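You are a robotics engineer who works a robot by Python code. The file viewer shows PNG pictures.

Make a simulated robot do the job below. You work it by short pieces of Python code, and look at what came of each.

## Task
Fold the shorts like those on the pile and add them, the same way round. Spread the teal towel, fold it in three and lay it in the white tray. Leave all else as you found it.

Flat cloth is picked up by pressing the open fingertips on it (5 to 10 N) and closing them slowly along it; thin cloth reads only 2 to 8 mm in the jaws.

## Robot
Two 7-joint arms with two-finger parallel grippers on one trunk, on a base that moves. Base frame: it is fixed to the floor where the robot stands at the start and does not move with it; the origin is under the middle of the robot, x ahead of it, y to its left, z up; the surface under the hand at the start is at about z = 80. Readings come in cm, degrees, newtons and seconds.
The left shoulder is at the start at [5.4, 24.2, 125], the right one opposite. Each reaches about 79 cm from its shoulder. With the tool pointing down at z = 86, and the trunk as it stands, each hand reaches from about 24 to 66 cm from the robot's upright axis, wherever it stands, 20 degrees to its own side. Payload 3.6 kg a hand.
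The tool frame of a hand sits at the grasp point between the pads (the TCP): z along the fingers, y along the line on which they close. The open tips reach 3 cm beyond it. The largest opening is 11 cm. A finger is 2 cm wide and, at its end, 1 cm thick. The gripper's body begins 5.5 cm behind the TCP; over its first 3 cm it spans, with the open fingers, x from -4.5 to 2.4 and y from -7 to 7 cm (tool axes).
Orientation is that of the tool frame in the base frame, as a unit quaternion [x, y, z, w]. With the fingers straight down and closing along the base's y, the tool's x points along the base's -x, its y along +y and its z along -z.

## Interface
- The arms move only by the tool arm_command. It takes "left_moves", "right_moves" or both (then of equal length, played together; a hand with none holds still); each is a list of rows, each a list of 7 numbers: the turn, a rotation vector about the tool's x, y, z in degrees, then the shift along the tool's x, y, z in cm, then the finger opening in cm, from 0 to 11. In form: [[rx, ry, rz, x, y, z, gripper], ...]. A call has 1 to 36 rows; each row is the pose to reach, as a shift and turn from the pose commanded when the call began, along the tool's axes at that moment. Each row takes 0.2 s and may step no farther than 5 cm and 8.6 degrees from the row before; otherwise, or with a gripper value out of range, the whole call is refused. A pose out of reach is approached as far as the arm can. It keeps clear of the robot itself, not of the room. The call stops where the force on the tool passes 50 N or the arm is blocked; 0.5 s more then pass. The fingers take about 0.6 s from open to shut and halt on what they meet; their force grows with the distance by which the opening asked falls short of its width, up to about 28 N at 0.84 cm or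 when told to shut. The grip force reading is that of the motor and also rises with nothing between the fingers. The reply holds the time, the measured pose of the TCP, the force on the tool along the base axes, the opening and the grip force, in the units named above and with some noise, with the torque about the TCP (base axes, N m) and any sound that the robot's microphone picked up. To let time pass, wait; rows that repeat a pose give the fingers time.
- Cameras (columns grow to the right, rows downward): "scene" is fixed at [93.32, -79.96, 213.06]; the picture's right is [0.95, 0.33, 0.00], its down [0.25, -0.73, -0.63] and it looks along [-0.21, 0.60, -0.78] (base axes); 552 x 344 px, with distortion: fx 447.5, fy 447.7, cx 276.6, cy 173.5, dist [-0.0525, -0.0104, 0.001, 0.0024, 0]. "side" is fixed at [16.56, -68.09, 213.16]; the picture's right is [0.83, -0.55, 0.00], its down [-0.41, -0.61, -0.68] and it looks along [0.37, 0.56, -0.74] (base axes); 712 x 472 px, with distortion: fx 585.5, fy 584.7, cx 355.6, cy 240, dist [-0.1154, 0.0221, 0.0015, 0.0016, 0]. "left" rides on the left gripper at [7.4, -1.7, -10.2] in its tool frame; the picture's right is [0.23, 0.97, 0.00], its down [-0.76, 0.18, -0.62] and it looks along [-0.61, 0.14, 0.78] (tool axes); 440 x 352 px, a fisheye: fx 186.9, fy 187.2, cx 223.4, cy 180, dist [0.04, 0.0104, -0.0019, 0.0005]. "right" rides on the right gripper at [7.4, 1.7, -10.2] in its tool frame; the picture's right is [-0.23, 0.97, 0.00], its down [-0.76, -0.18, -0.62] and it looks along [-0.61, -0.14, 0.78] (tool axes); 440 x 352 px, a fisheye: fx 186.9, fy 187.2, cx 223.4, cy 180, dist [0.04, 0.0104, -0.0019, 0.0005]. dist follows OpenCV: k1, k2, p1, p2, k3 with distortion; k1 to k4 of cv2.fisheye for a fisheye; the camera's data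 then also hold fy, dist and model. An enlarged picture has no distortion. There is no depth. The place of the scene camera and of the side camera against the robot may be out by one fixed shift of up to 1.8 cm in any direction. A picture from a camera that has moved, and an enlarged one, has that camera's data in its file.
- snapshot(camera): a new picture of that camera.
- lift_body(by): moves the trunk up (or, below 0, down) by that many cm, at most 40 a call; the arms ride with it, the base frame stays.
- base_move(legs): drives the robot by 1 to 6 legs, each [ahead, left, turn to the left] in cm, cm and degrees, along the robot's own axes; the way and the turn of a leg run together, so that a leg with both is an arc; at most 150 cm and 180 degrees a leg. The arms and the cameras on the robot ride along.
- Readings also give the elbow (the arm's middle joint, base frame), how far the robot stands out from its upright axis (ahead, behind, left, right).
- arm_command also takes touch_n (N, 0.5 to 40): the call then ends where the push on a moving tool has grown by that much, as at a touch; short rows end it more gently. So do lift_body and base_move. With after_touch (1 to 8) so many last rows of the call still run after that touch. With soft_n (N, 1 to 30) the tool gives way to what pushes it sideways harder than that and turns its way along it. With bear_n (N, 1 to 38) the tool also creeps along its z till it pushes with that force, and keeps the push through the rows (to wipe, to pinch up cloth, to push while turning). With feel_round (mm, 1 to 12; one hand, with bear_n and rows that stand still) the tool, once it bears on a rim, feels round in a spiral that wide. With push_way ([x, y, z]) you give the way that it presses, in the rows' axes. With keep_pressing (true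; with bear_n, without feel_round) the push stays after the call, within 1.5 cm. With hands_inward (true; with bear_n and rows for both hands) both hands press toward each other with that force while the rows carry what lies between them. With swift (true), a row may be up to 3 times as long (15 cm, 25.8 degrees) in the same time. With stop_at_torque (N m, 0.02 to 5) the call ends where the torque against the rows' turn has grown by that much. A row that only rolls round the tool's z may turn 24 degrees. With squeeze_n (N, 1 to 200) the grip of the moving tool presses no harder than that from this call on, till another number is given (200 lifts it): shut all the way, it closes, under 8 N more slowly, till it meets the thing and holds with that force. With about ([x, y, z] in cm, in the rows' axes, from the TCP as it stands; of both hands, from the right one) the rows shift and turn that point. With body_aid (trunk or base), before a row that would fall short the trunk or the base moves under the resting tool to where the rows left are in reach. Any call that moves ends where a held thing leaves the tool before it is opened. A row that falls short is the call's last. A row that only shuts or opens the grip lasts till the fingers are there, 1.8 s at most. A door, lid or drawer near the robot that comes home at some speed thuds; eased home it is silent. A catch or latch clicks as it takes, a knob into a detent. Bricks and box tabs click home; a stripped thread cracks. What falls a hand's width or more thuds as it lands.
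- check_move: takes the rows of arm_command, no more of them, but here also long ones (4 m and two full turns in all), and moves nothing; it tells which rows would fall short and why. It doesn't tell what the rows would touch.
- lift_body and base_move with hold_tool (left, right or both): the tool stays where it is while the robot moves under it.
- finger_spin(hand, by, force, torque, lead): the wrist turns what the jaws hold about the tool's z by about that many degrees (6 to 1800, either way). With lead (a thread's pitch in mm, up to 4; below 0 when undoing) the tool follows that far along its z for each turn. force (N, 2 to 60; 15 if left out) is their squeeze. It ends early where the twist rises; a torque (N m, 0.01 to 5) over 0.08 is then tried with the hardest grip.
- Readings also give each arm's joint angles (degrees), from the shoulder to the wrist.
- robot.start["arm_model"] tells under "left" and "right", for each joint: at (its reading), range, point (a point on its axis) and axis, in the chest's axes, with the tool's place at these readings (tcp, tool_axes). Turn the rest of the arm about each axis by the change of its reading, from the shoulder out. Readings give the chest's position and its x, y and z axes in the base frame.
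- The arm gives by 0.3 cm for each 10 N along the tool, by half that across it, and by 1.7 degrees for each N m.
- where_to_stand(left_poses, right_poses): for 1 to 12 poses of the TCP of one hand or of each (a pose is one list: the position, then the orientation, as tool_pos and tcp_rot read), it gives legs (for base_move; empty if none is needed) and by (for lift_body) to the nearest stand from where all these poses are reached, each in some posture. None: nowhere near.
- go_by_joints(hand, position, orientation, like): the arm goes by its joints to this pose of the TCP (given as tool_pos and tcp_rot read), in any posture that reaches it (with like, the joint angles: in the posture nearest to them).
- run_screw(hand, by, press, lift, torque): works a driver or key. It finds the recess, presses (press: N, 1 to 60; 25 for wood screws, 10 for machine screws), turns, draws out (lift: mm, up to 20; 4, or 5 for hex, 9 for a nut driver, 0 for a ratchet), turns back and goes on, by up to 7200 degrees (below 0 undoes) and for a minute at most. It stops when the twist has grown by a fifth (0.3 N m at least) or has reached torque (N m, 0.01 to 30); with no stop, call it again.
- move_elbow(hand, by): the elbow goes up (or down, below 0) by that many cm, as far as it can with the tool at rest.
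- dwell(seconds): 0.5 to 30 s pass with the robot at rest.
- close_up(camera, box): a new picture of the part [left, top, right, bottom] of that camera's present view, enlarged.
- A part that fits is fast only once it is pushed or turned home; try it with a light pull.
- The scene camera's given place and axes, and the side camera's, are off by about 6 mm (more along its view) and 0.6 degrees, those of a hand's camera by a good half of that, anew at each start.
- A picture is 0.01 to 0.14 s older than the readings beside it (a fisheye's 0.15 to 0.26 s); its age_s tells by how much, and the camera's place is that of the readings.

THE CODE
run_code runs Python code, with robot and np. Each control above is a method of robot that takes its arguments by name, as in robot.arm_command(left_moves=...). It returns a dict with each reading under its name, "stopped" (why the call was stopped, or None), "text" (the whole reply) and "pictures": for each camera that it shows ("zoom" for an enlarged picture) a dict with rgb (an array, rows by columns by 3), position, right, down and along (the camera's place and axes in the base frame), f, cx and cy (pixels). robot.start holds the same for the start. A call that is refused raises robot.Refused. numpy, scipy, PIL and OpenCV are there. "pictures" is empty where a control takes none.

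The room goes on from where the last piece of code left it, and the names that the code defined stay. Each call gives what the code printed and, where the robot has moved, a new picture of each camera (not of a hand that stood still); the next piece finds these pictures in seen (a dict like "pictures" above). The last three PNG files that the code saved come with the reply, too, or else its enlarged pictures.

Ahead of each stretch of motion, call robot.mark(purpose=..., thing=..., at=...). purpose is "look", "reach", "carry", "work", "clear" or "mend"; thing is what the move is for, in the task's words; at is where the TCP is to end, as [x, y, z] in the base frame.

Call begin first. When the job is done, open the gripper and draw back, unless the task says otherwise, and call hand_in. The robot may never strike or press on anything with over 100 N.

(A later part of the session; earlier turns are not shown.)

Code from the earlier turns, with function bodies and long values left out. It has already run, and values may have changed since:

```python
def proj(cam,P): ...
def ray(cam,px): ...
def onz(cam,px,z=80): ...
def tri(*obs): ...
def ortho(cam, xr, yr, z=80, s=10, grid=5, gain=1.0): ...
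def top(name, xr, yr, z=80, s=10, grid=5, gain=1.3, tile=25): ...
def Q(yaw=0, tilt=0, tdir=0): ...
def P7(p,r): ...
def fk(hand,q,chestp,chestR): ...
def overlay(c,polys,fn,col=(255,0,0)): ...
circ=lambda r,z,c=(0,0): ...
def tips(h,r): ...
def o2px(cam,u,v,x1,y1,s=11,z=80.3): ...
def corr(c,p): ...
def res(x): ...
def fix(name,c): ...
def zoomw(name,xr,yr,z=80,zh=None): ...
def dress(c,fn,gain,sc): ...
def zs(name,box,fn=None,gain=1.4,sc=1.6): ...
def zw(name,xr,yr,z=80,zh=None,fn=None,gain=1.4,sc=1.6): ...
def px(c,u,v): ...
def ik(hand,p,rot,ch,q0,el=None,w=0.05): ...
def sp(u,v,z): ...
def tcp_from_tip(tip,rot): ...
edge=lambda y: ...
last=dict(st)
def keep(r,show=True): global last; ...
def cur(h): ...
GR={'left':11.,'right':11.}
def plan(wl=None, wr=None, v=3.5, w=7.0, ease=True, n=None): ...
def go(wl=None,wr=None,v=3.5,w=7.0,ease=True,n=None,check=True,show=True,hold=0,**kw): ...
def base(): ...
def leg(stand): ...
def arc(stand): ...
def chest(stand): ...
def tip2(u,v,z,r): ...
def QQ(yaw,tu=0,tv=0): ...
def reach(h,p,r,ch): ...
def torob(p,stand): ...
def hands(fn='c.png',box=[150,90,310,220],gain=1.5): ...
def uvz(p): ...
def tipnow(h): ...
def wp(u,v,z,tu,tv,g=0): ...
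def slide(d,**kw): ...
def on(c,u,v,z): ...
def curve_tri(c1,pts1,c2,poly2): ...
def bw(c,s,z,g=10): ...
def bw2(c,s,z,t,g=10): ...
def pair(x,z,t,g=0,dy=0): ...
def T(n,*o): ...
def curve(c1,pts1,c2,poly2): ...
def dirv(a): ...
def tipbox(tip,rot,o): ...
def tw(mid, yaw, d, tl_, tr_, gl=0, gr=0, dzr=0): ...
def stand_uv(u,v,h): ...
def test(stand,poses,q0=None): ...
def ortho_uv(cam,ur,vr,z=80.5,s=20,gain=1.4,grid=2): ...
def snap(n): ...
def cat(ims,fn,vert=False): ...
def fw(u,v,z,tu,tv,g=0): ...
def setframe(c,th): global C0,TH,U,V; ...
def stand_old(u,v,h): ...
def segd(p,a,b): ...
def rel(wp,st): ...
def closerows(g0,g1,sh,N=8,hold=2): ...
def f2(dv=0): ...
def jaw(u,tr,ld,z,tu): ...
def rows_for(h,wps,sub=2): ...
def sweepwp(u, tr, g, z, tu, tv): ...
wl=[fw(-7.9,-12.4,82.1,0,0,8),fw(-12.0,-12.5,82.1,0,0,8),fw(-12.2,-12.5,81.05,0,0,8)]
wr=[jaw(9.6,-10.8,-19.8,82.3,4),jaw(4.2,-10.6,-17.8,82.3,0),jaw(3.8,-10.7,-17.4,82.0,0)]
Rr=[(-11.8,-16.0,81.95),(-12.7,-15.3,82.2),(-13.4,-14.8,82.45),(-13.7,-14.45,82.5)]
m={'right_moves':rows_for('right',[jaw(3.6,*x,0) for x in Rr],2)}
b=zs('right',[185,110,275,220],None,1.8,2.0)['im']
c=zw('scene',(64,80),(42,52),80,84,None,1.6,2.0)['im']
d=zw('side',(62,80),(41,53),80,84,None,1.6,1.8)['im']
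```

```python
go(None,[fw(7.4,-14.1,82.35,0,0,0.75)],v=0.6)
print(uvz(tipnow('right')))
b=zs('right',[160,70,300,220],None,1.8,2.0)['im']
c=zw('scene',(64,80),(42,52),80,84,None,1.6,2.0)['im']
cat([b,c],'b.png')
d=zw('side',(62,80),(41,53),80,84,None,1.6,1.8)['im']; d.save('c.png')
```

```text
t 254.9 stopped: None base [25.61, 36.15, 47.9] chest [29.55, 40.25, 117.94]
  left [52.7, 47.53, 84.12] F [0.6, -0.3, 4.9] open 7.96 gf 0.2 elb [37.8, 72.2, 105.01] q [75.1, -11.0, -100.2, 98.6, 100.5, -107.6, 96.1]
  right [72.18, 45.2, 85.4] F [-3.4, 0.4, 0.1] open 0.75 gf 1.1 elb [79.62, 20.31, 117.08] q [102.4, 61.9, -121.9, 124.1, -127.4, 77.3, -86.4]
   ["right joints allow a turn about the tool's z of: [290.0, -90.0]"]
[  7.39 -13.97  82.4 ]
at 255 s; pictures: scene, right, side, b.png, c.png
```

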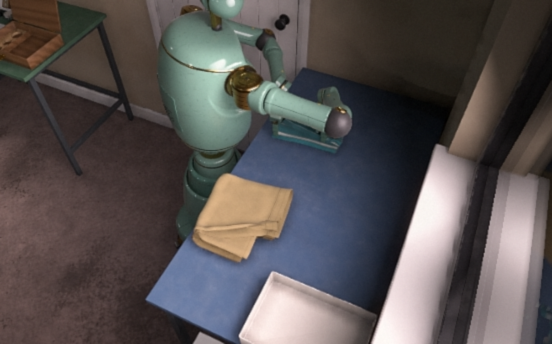

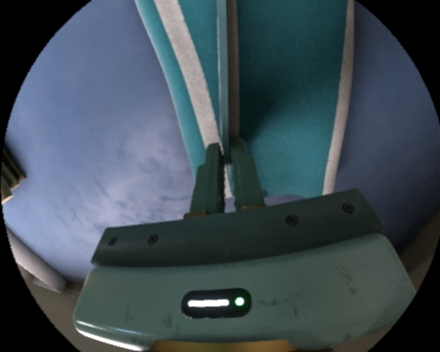

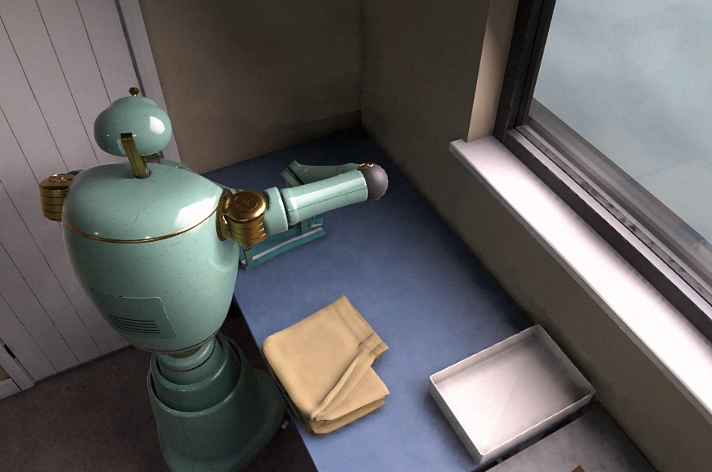

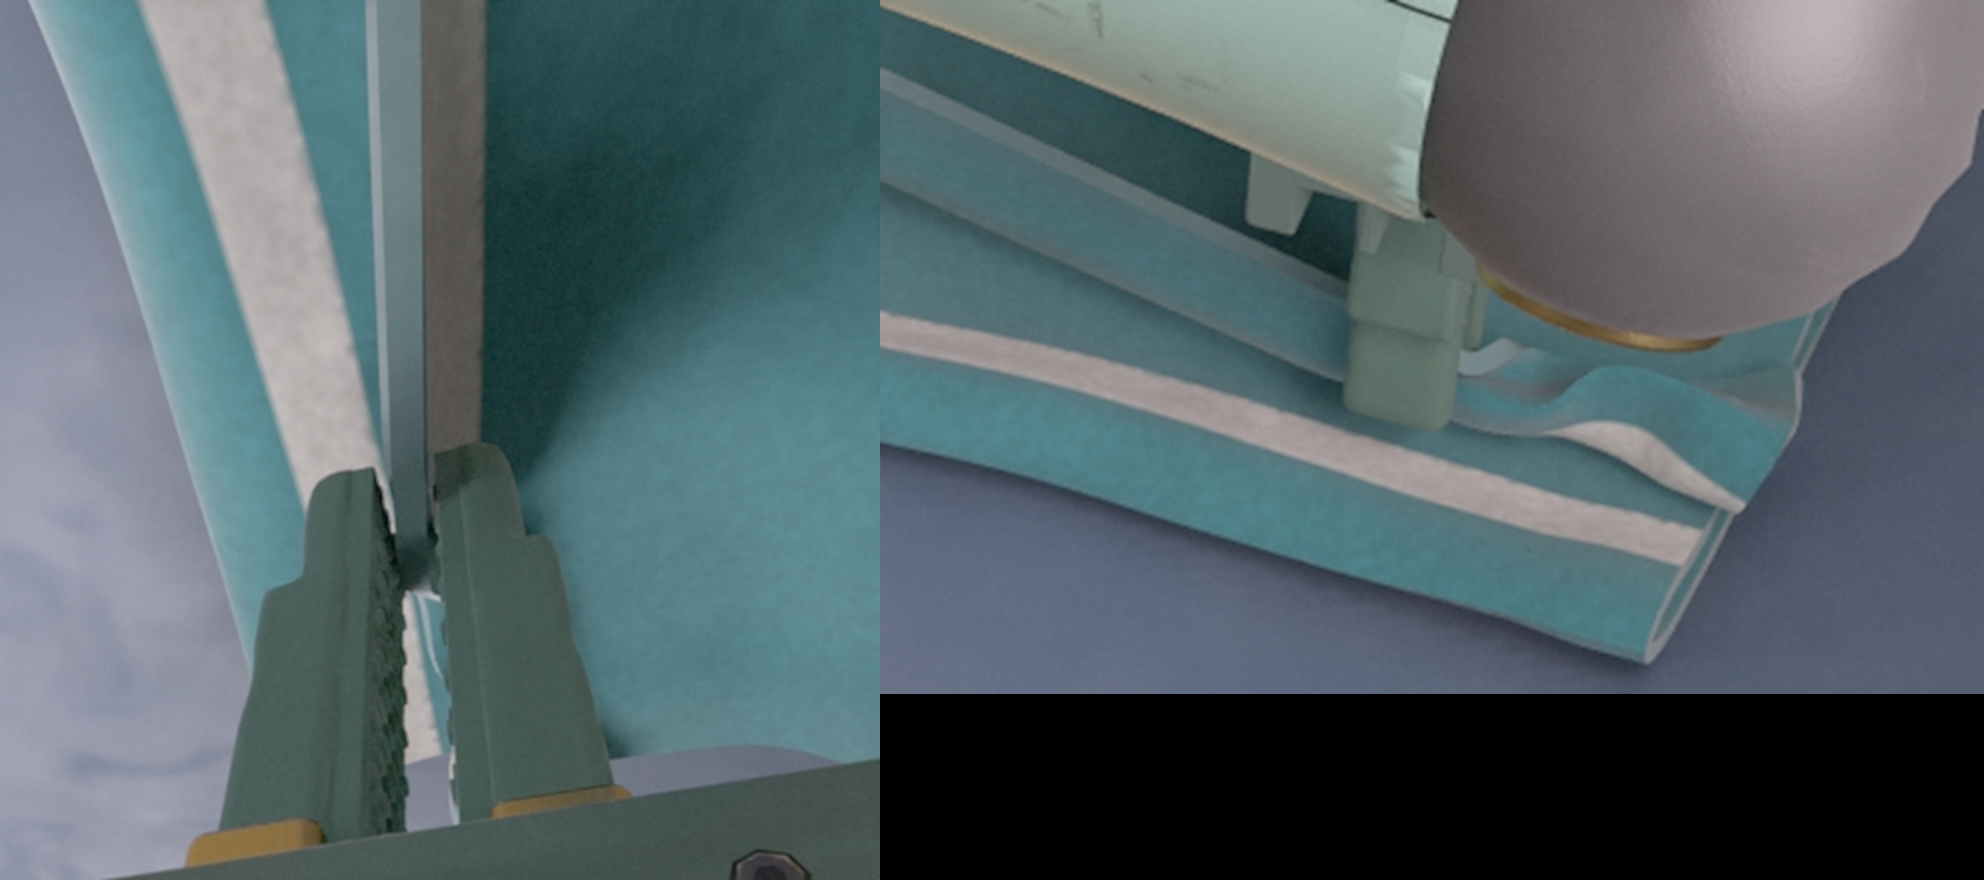

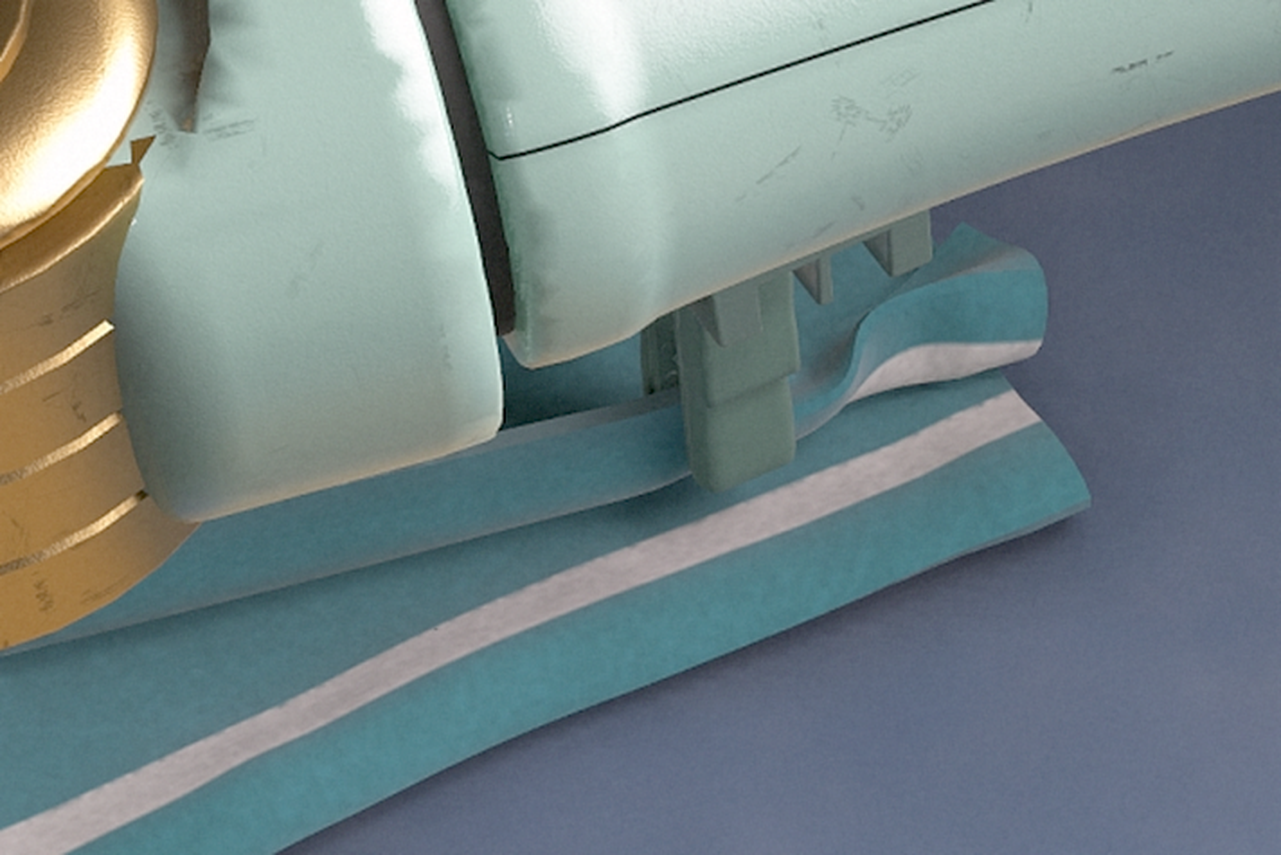

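```python
w=[fw(6.2,-14.0,82.5,0,0,0.3),fw(5.0,-13.3,83.8,0,0,0.3),fw(4.4,-10.0,87.0,0,0,0.3)]
robot.mark(purpose="mend",thing="teal towel",at=[float(x) for x in w[-1][0]])
go(None,w,v=1.0)
print(uvz(tipnow('right')))
b=zs('right',[140,50,340,230],None,1.8,2.0)['im']
c=zw('scene',(60,81),(42,58),80,87,None,1.6,2.0)['im']
cat([b,c],'b.png')
d=zw('side',(58,81),(41,56),80,87,None,1.6,1.8)['im']; d.save('c.png')
```

```text
t 257.8 stopped: None base [25.61, 36.15, 47.9] chest [29.58, 40.26, 117.88]
  left [52.68, 47.54, 84.11] F [-0.6, -0.2, 4.9] open 7.96 gf 0.1 elb [37.79, 72.3, 104.98] q [75.2, -11.1, -100.2, 98.7, 100.7, -107.7, 96.3]
  right [69.28, 49.3, 89.96] F [-0.7, -0.3, 0.0] open 0.54 gf 7.3 elb [79.99, 24.71, 119.39] q [107.8, 53.8, -118.5, 125.8, -122.7, 83.3, -81.4]
   ["right joints allow a turn about the tool's z of: [290.0, -100.0]"]
[  4.35 -10.02  86.96]
at 258 s; pictures: scene, right, side, b.png, c.png
```

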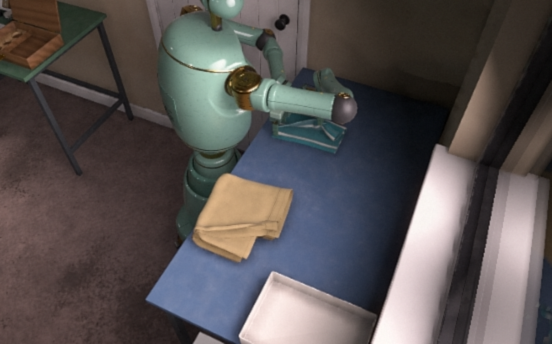

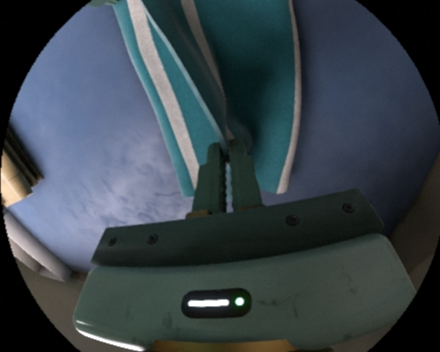

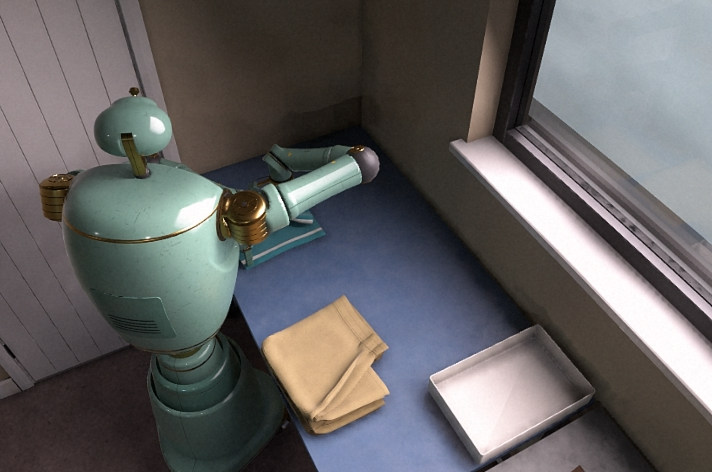

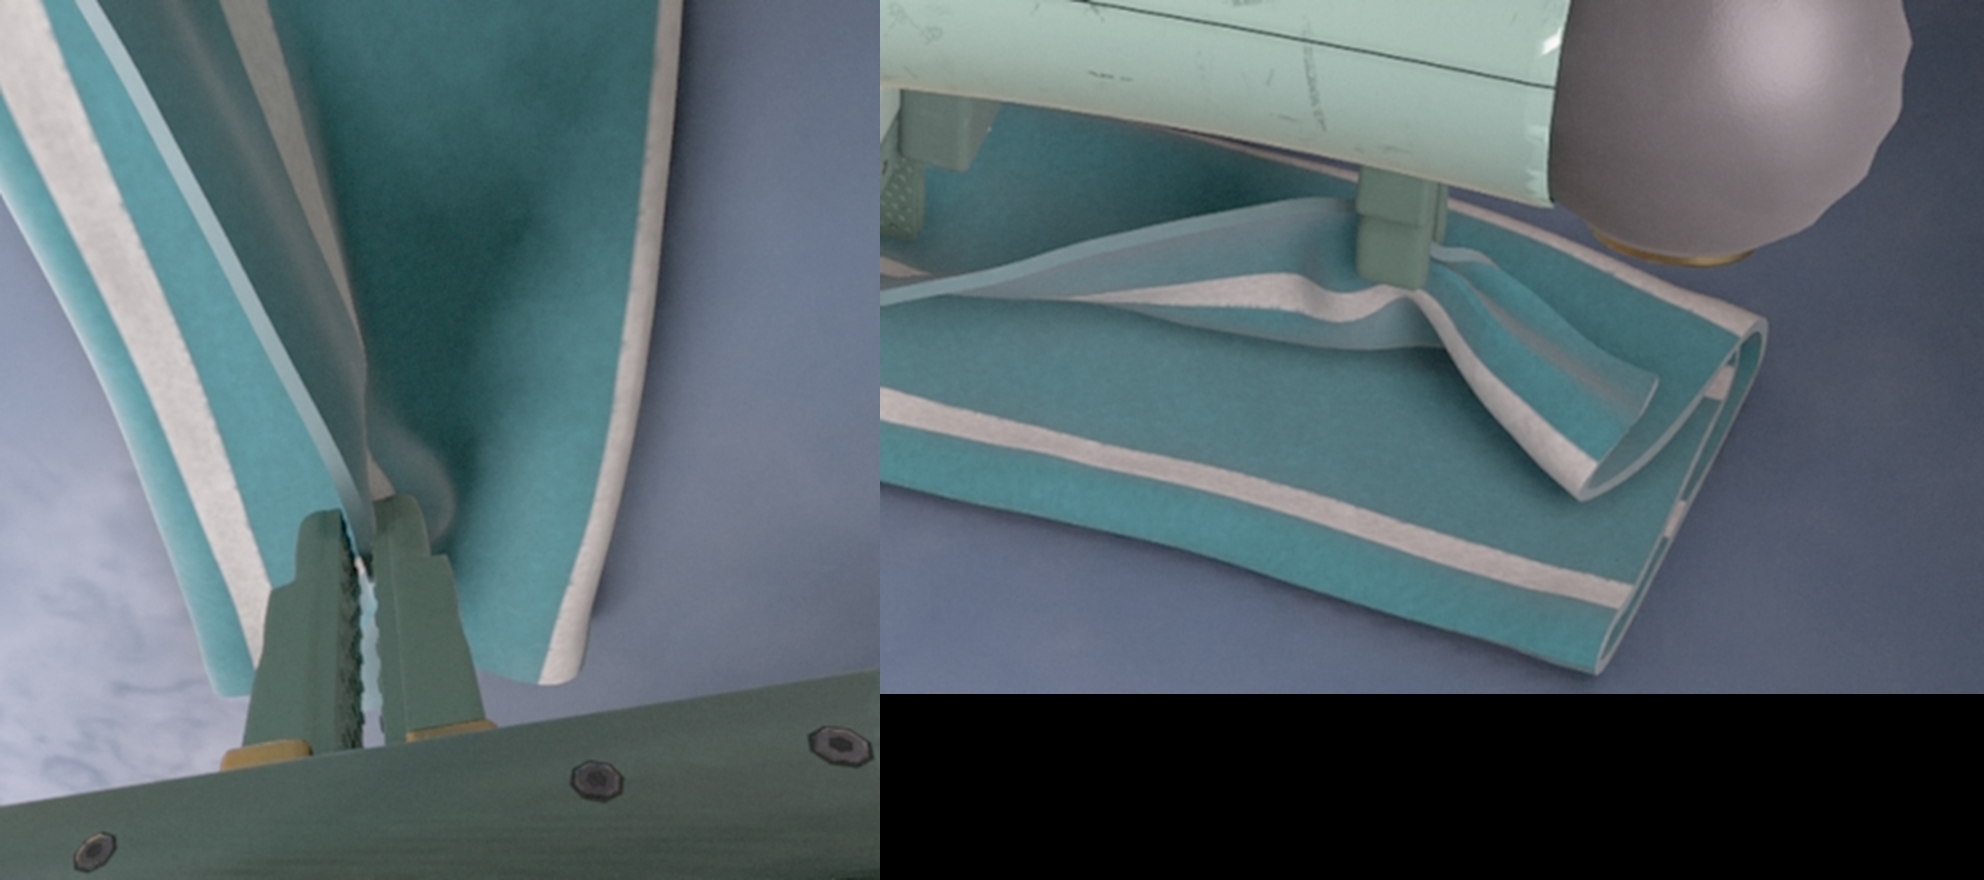

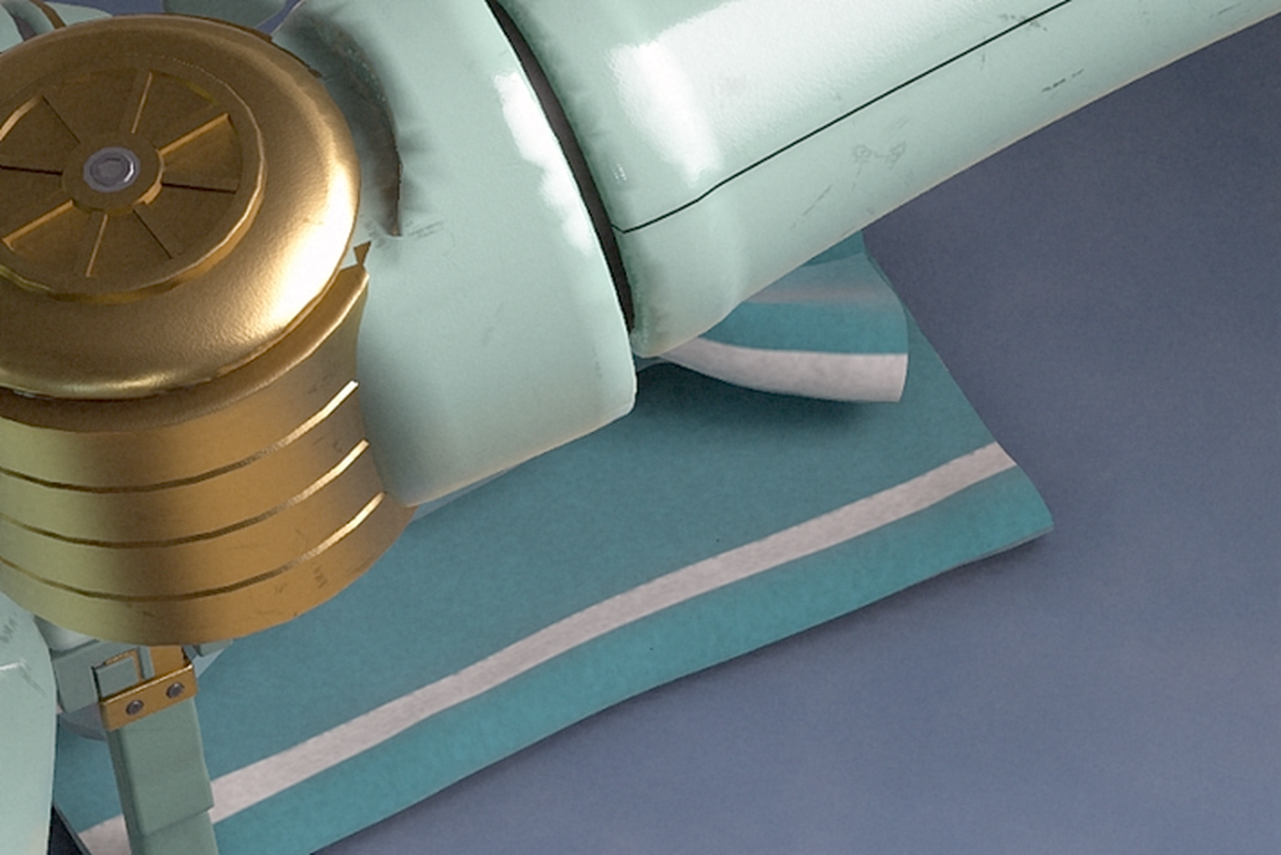

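```python
c=zw('scene',(66,77),(46,53),83,88,None,1.7,2.2); c['im'].save('a.png')
b=zs('right',[200,110,275,190],None,2.0,2.0)['im']
e=zs('left',[130,150,330,300],None,1.8,2.0)['im']
cat([b,e],'b.png')
d=zw('scene',(74,81),(50,60),80,84,None,1.7,2.0)['im']; d.save('c.png')
```

```text
at 258 s; pictures: a.png, b.png, c.png
```

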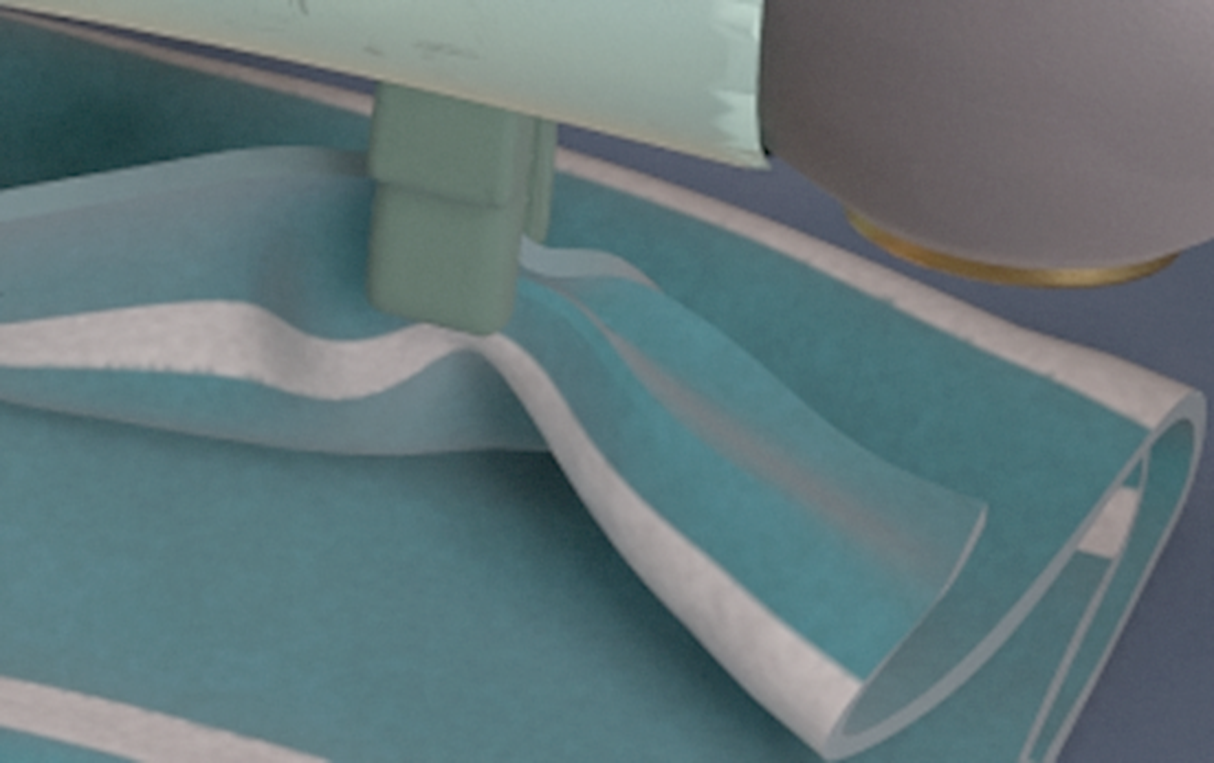

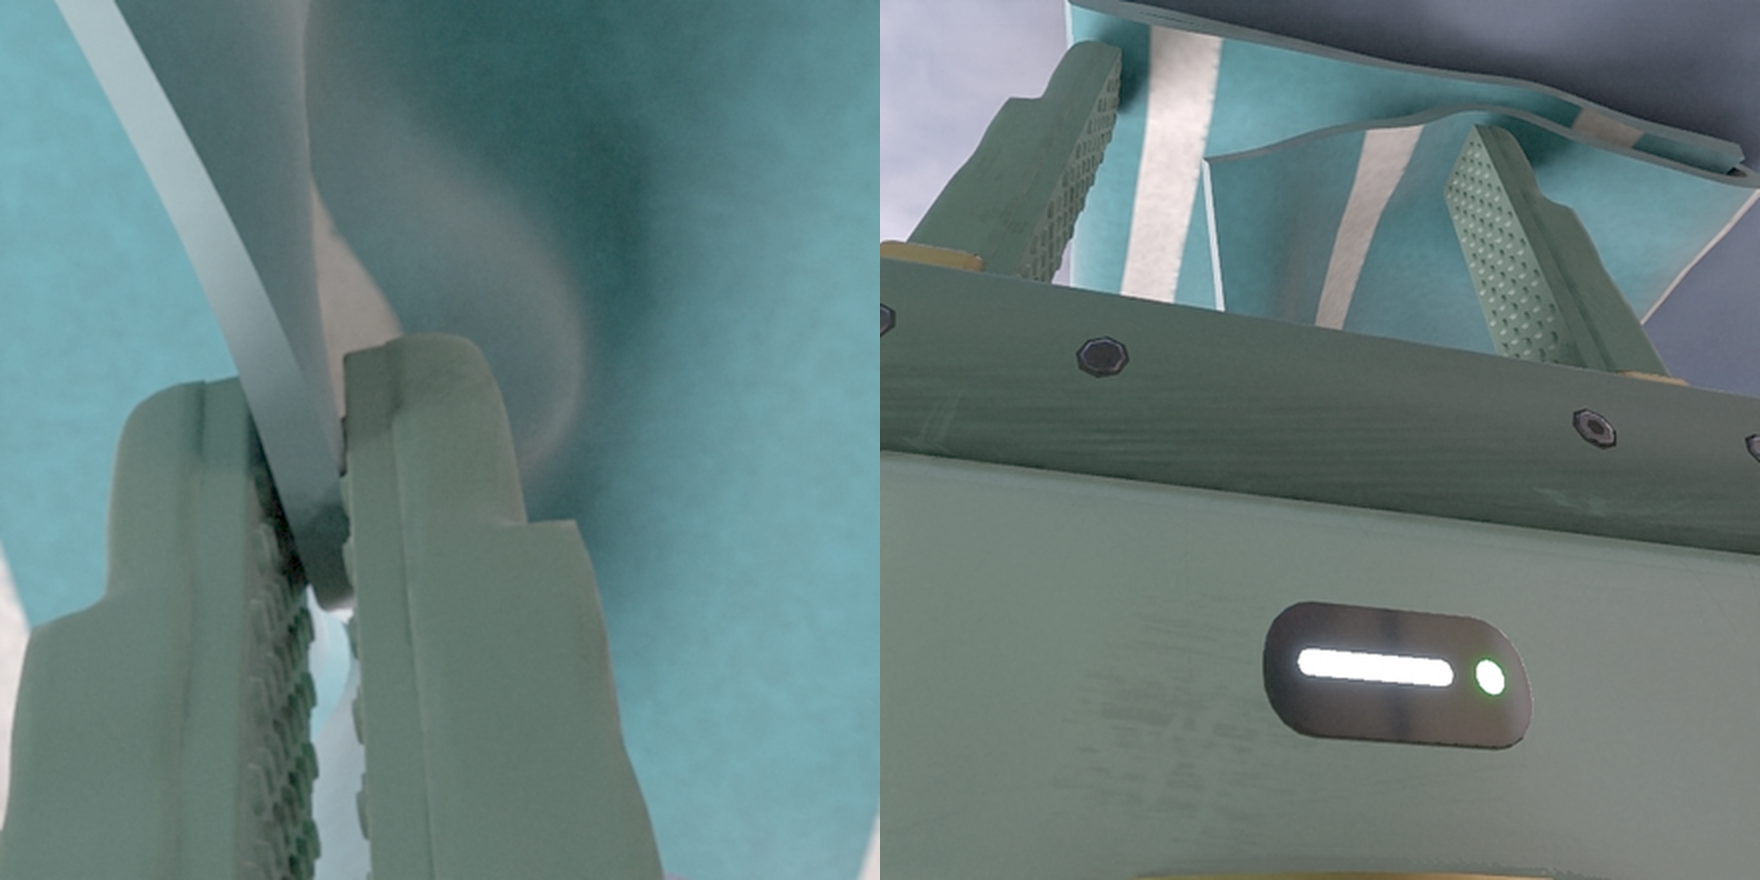

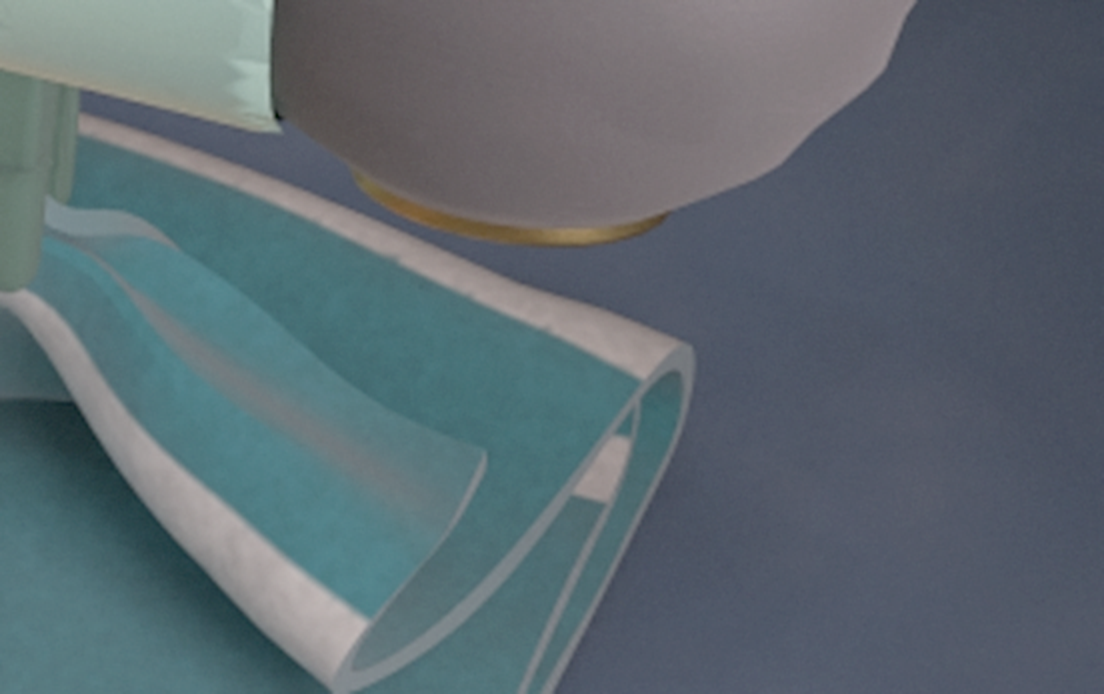

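```python
go(None,[fw(3.7,-6.0,88.2,0,0,0.3)],v=1.2)
print(uvz(tipnow('right')))
b=zs('right',[140,50,340,230],None,1.8,2.0)['im']
c=zw('scene',(60,81),(44,62),80,88,None,1.6,2.0)['im']
cat([b,c],'b.png')
r=snap('right'); l=snap('left'); s=zw('scene',(46,84),(36,66),80,82)
cat([ortho_uv(l,(-18,18),(-21,5),81.2,22),ortho_uv(r,(-18,18),(-21,5),81.2,22),ortho_uv(s,(-18,18),(-21,5),81.2,22)],'a.png')
```

```text
t 259.7 stopped: None base [25.61, 36.15, 47.9] chest [29.59, 40.25, 117.88]
  left [52.69, 47.53, 84.11] F [-0.7, 0.1, 4.5] open 7.99 gf 0.4 elb [37.79, 72.3, 104.98] q [75.2, -11.1, -100.2, 98.7, 100.7, -107.7, 96.3]
  right [68.86, 53.23, 91.18] F [-0.6, -0.4, -0.1] open 0.54 gf 7.6 elb [79.89, 28.1, 119.8] q [107.4, 47.6, -114.9, 120.1, -118.3, 83.8, -82.0]
   ["right joints allow a turn about the tool's z of: [290.0, -100.0]"]
[ 3.71 -6.08 88.18]
at 260 s; pictures: scene, right, side, b.png, a.png
```

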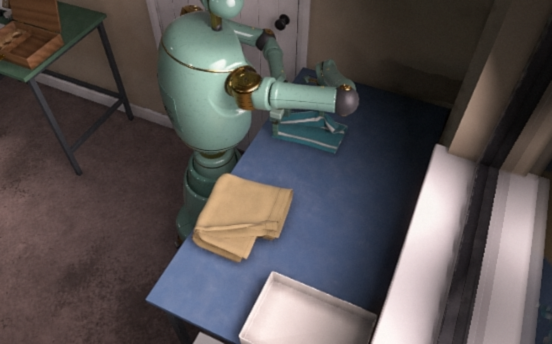

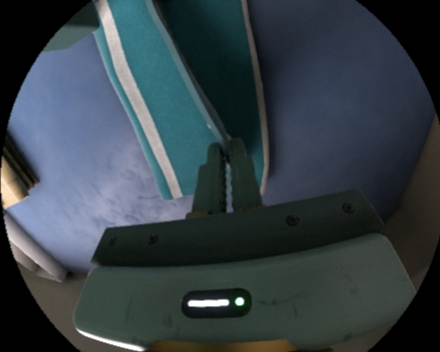

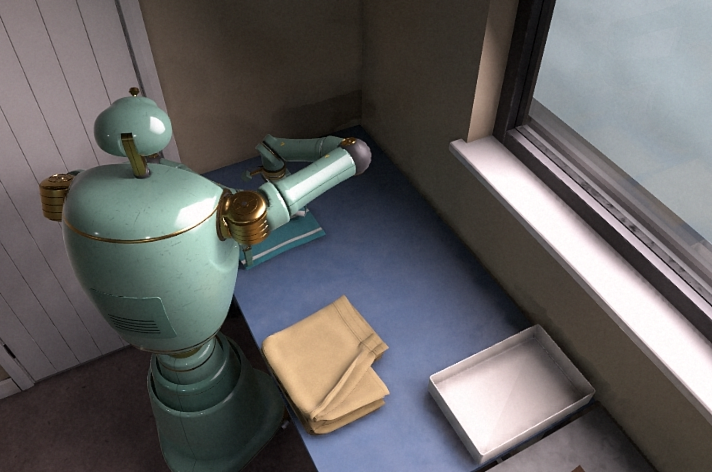

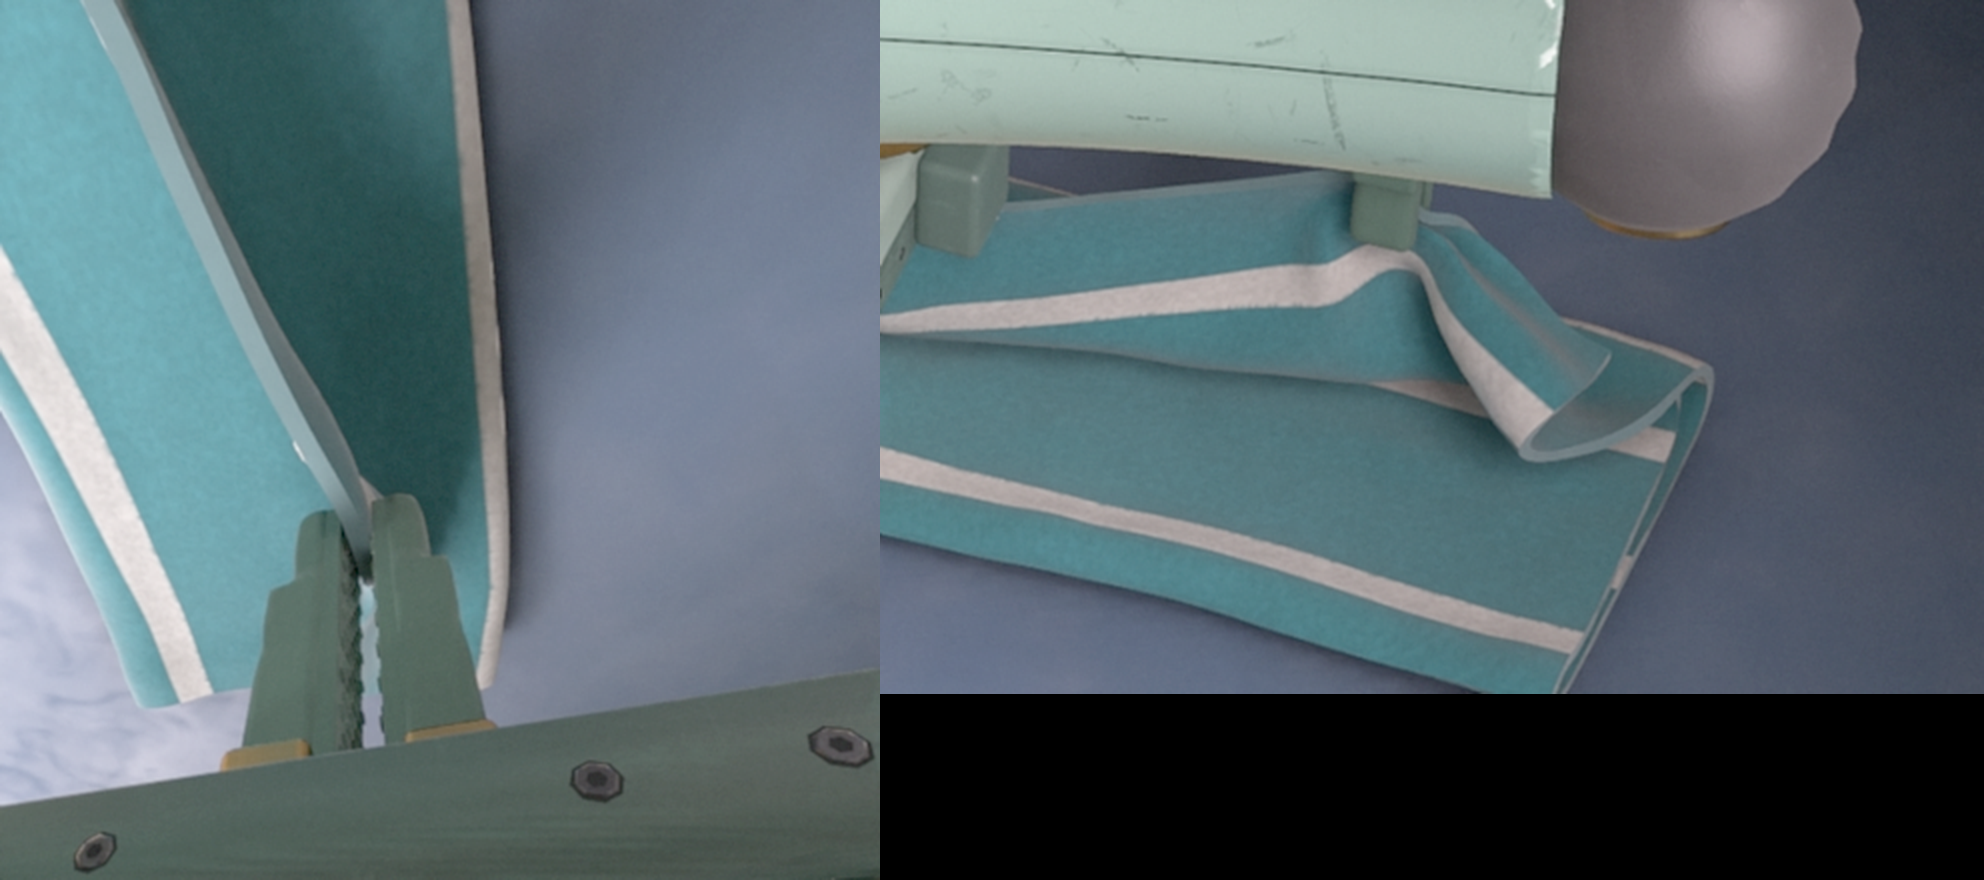

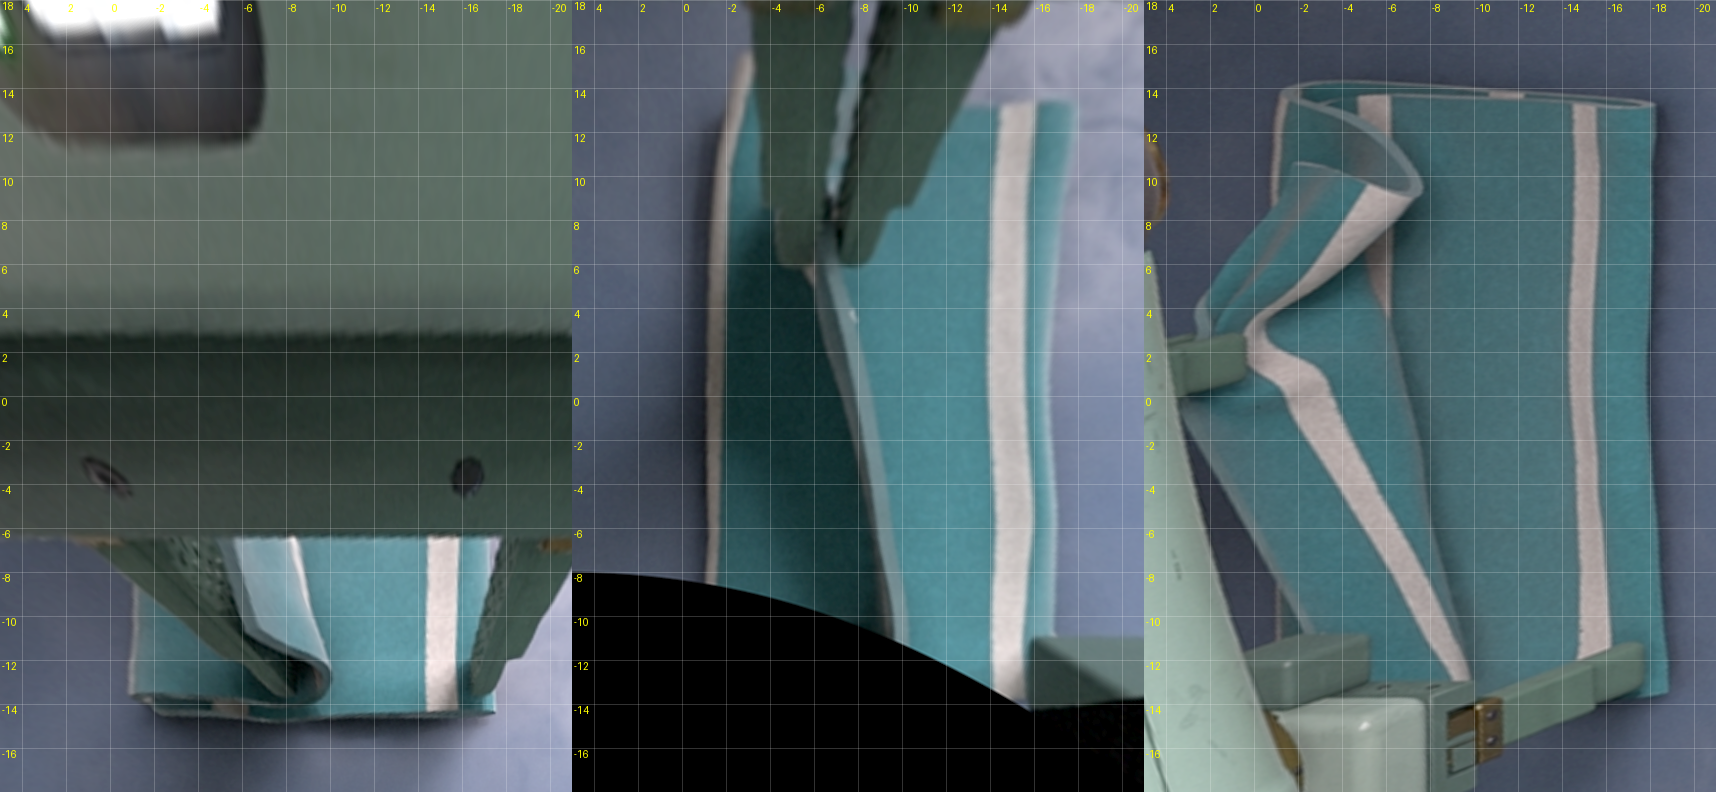

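```python
Ll=[(-8.5,-14,82.2),(-8.5,-11,83.3),(-8.5,-9.4,83.7),(-8.5,-8.6,83.8)]
m={'left_moves':rows_for('left',[jaw(-12.2,*x,0) for x in Ll],2)}
m['left_moves']+=[m['left_moves'][-1]]
c=robot.check_move(**m)['text']; print(c)
if 'every row is in reach' in c:
    keep(robot.arm_command(**m)); GR['left']=0.1
print(uvz(tipnow('left')), uvz(tipnow('right')))
hands('b.png',[140,70,330,220],1.7)
c=zw('scene',(50,81),(44,62),80,88,None,1.6,2.0)['im']; c.save('a.png')
```

```text
every row is in reach
t 261.8 stopped: None base [25.61, 36.15, 47.9] chest [29.58, 40.26, 117.92]
  left [52.85, 51.54, 86.65] F [-2.1, -0.2, 1.8] open 0.27 gf 27.8 elb [36.52, 75.49, 106.62] q [78.6, -5.1, -96.4, 102.4, 104.9, -109.4, 93.6]
  right [68.88, 53.27, 91.22] F [-0.7, -0.8, 0.4] open 0.54 gf 7.7 elb [79.89, 28.1, 119.8] q [107.4, 47.6, -114.9, 120.0, -118.3, 83.8, -82.1]
   ["left joints allow a turn about the tool's z of: [280.0, -80.0]"]
[-12.2   -8.5   83.65] [ 3.73 -6.04 88.22]
at 262 s; pictures: scene, left, side, b.png, a.png
```

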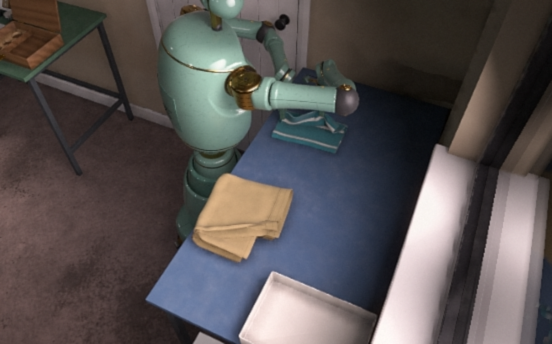

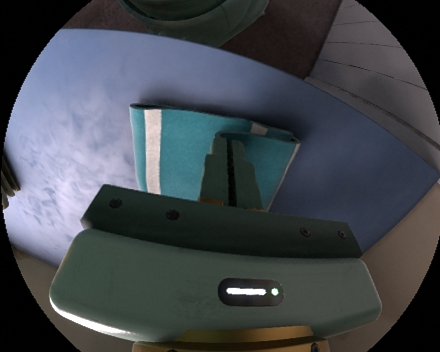

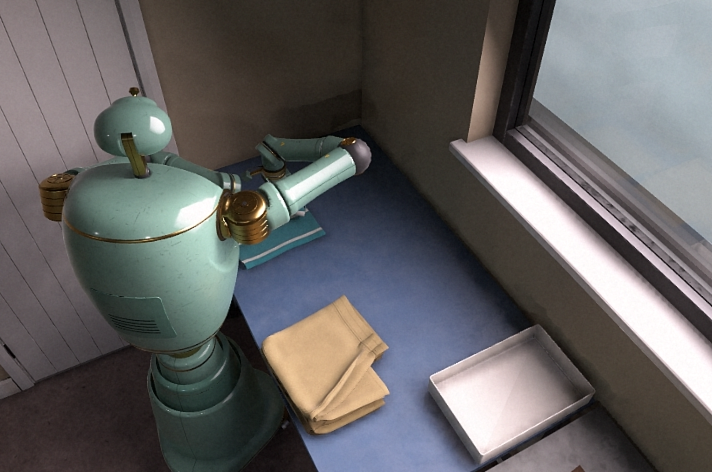

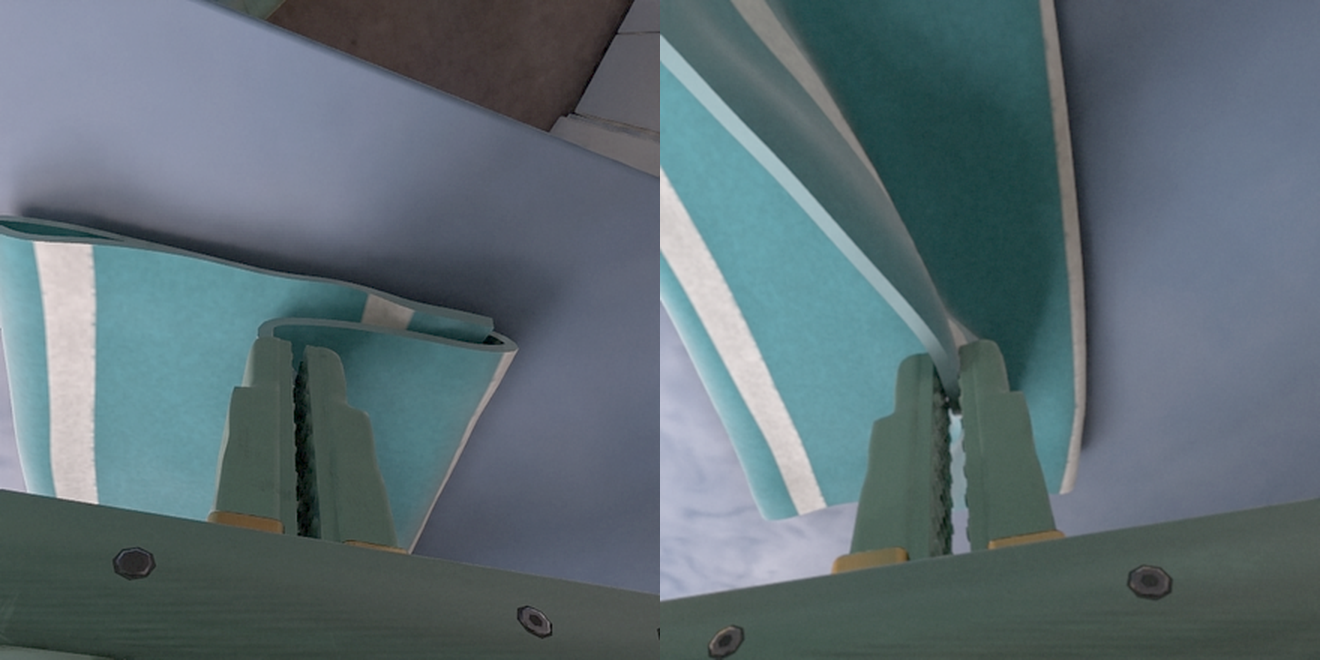

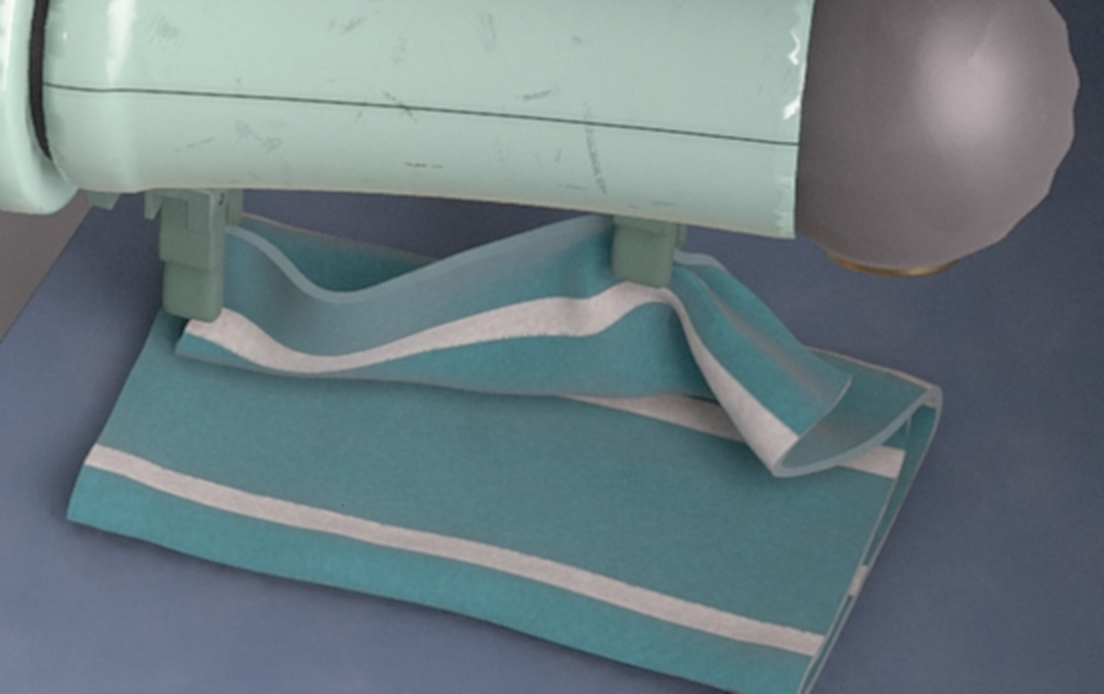

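```python
wl=[fw(-12.8,-4.0,87.3,0,0,0.1),fw(-13.0,1.5,89.4,0,0,0.1)]
wr=[fw(4.0,-2.5,89.0,0,0,0.3),fw(4.3,2.0,89.4,0,0,0.3)]
go(wl,wr,v=1.5)
print(uvz(tipnow('left')), uvz(tipnow('right')))
hands('b.png',[110,50,330,220],1.7)
c=zw('scene',(50,81),(44,64),80,89,None,1.6,2.2)['im']; c.save('a.png')
```

```text
t 264.3 stopped: None base [25.61, 36.15, 47.9] chest [29.57, 40.29, 117.83]
  left [52.52, 61.51, 92.42] F [-2.1, -0.3, 1.3] open 0.27 gf 28.4 elb [32.0, 81.88, 110.79] q [86.5, 9.0, -89.3, 107.9, 114.8, -113.2, 85.4]
  right [69.75, 61.26, 92.37] F [-0.3, -0.5, -0.4] open 0.54 gf 7.5 elb [78.49, 34.9, 120.1] q [106.6, 35.0, -111.2, 103.4, -112.6, 85.5, -87.7]
   ["left joints allow a turn about the tool's z of: [280.0, -150.0]", "right joints allow a turn about the tool's z of: [290.0, -80.0]"]
[-12.95   1.48  89.42] [ 4.27  1.99 89.37]
at 264 s; pictures: scene, right, left, side, b.png, a.png
```

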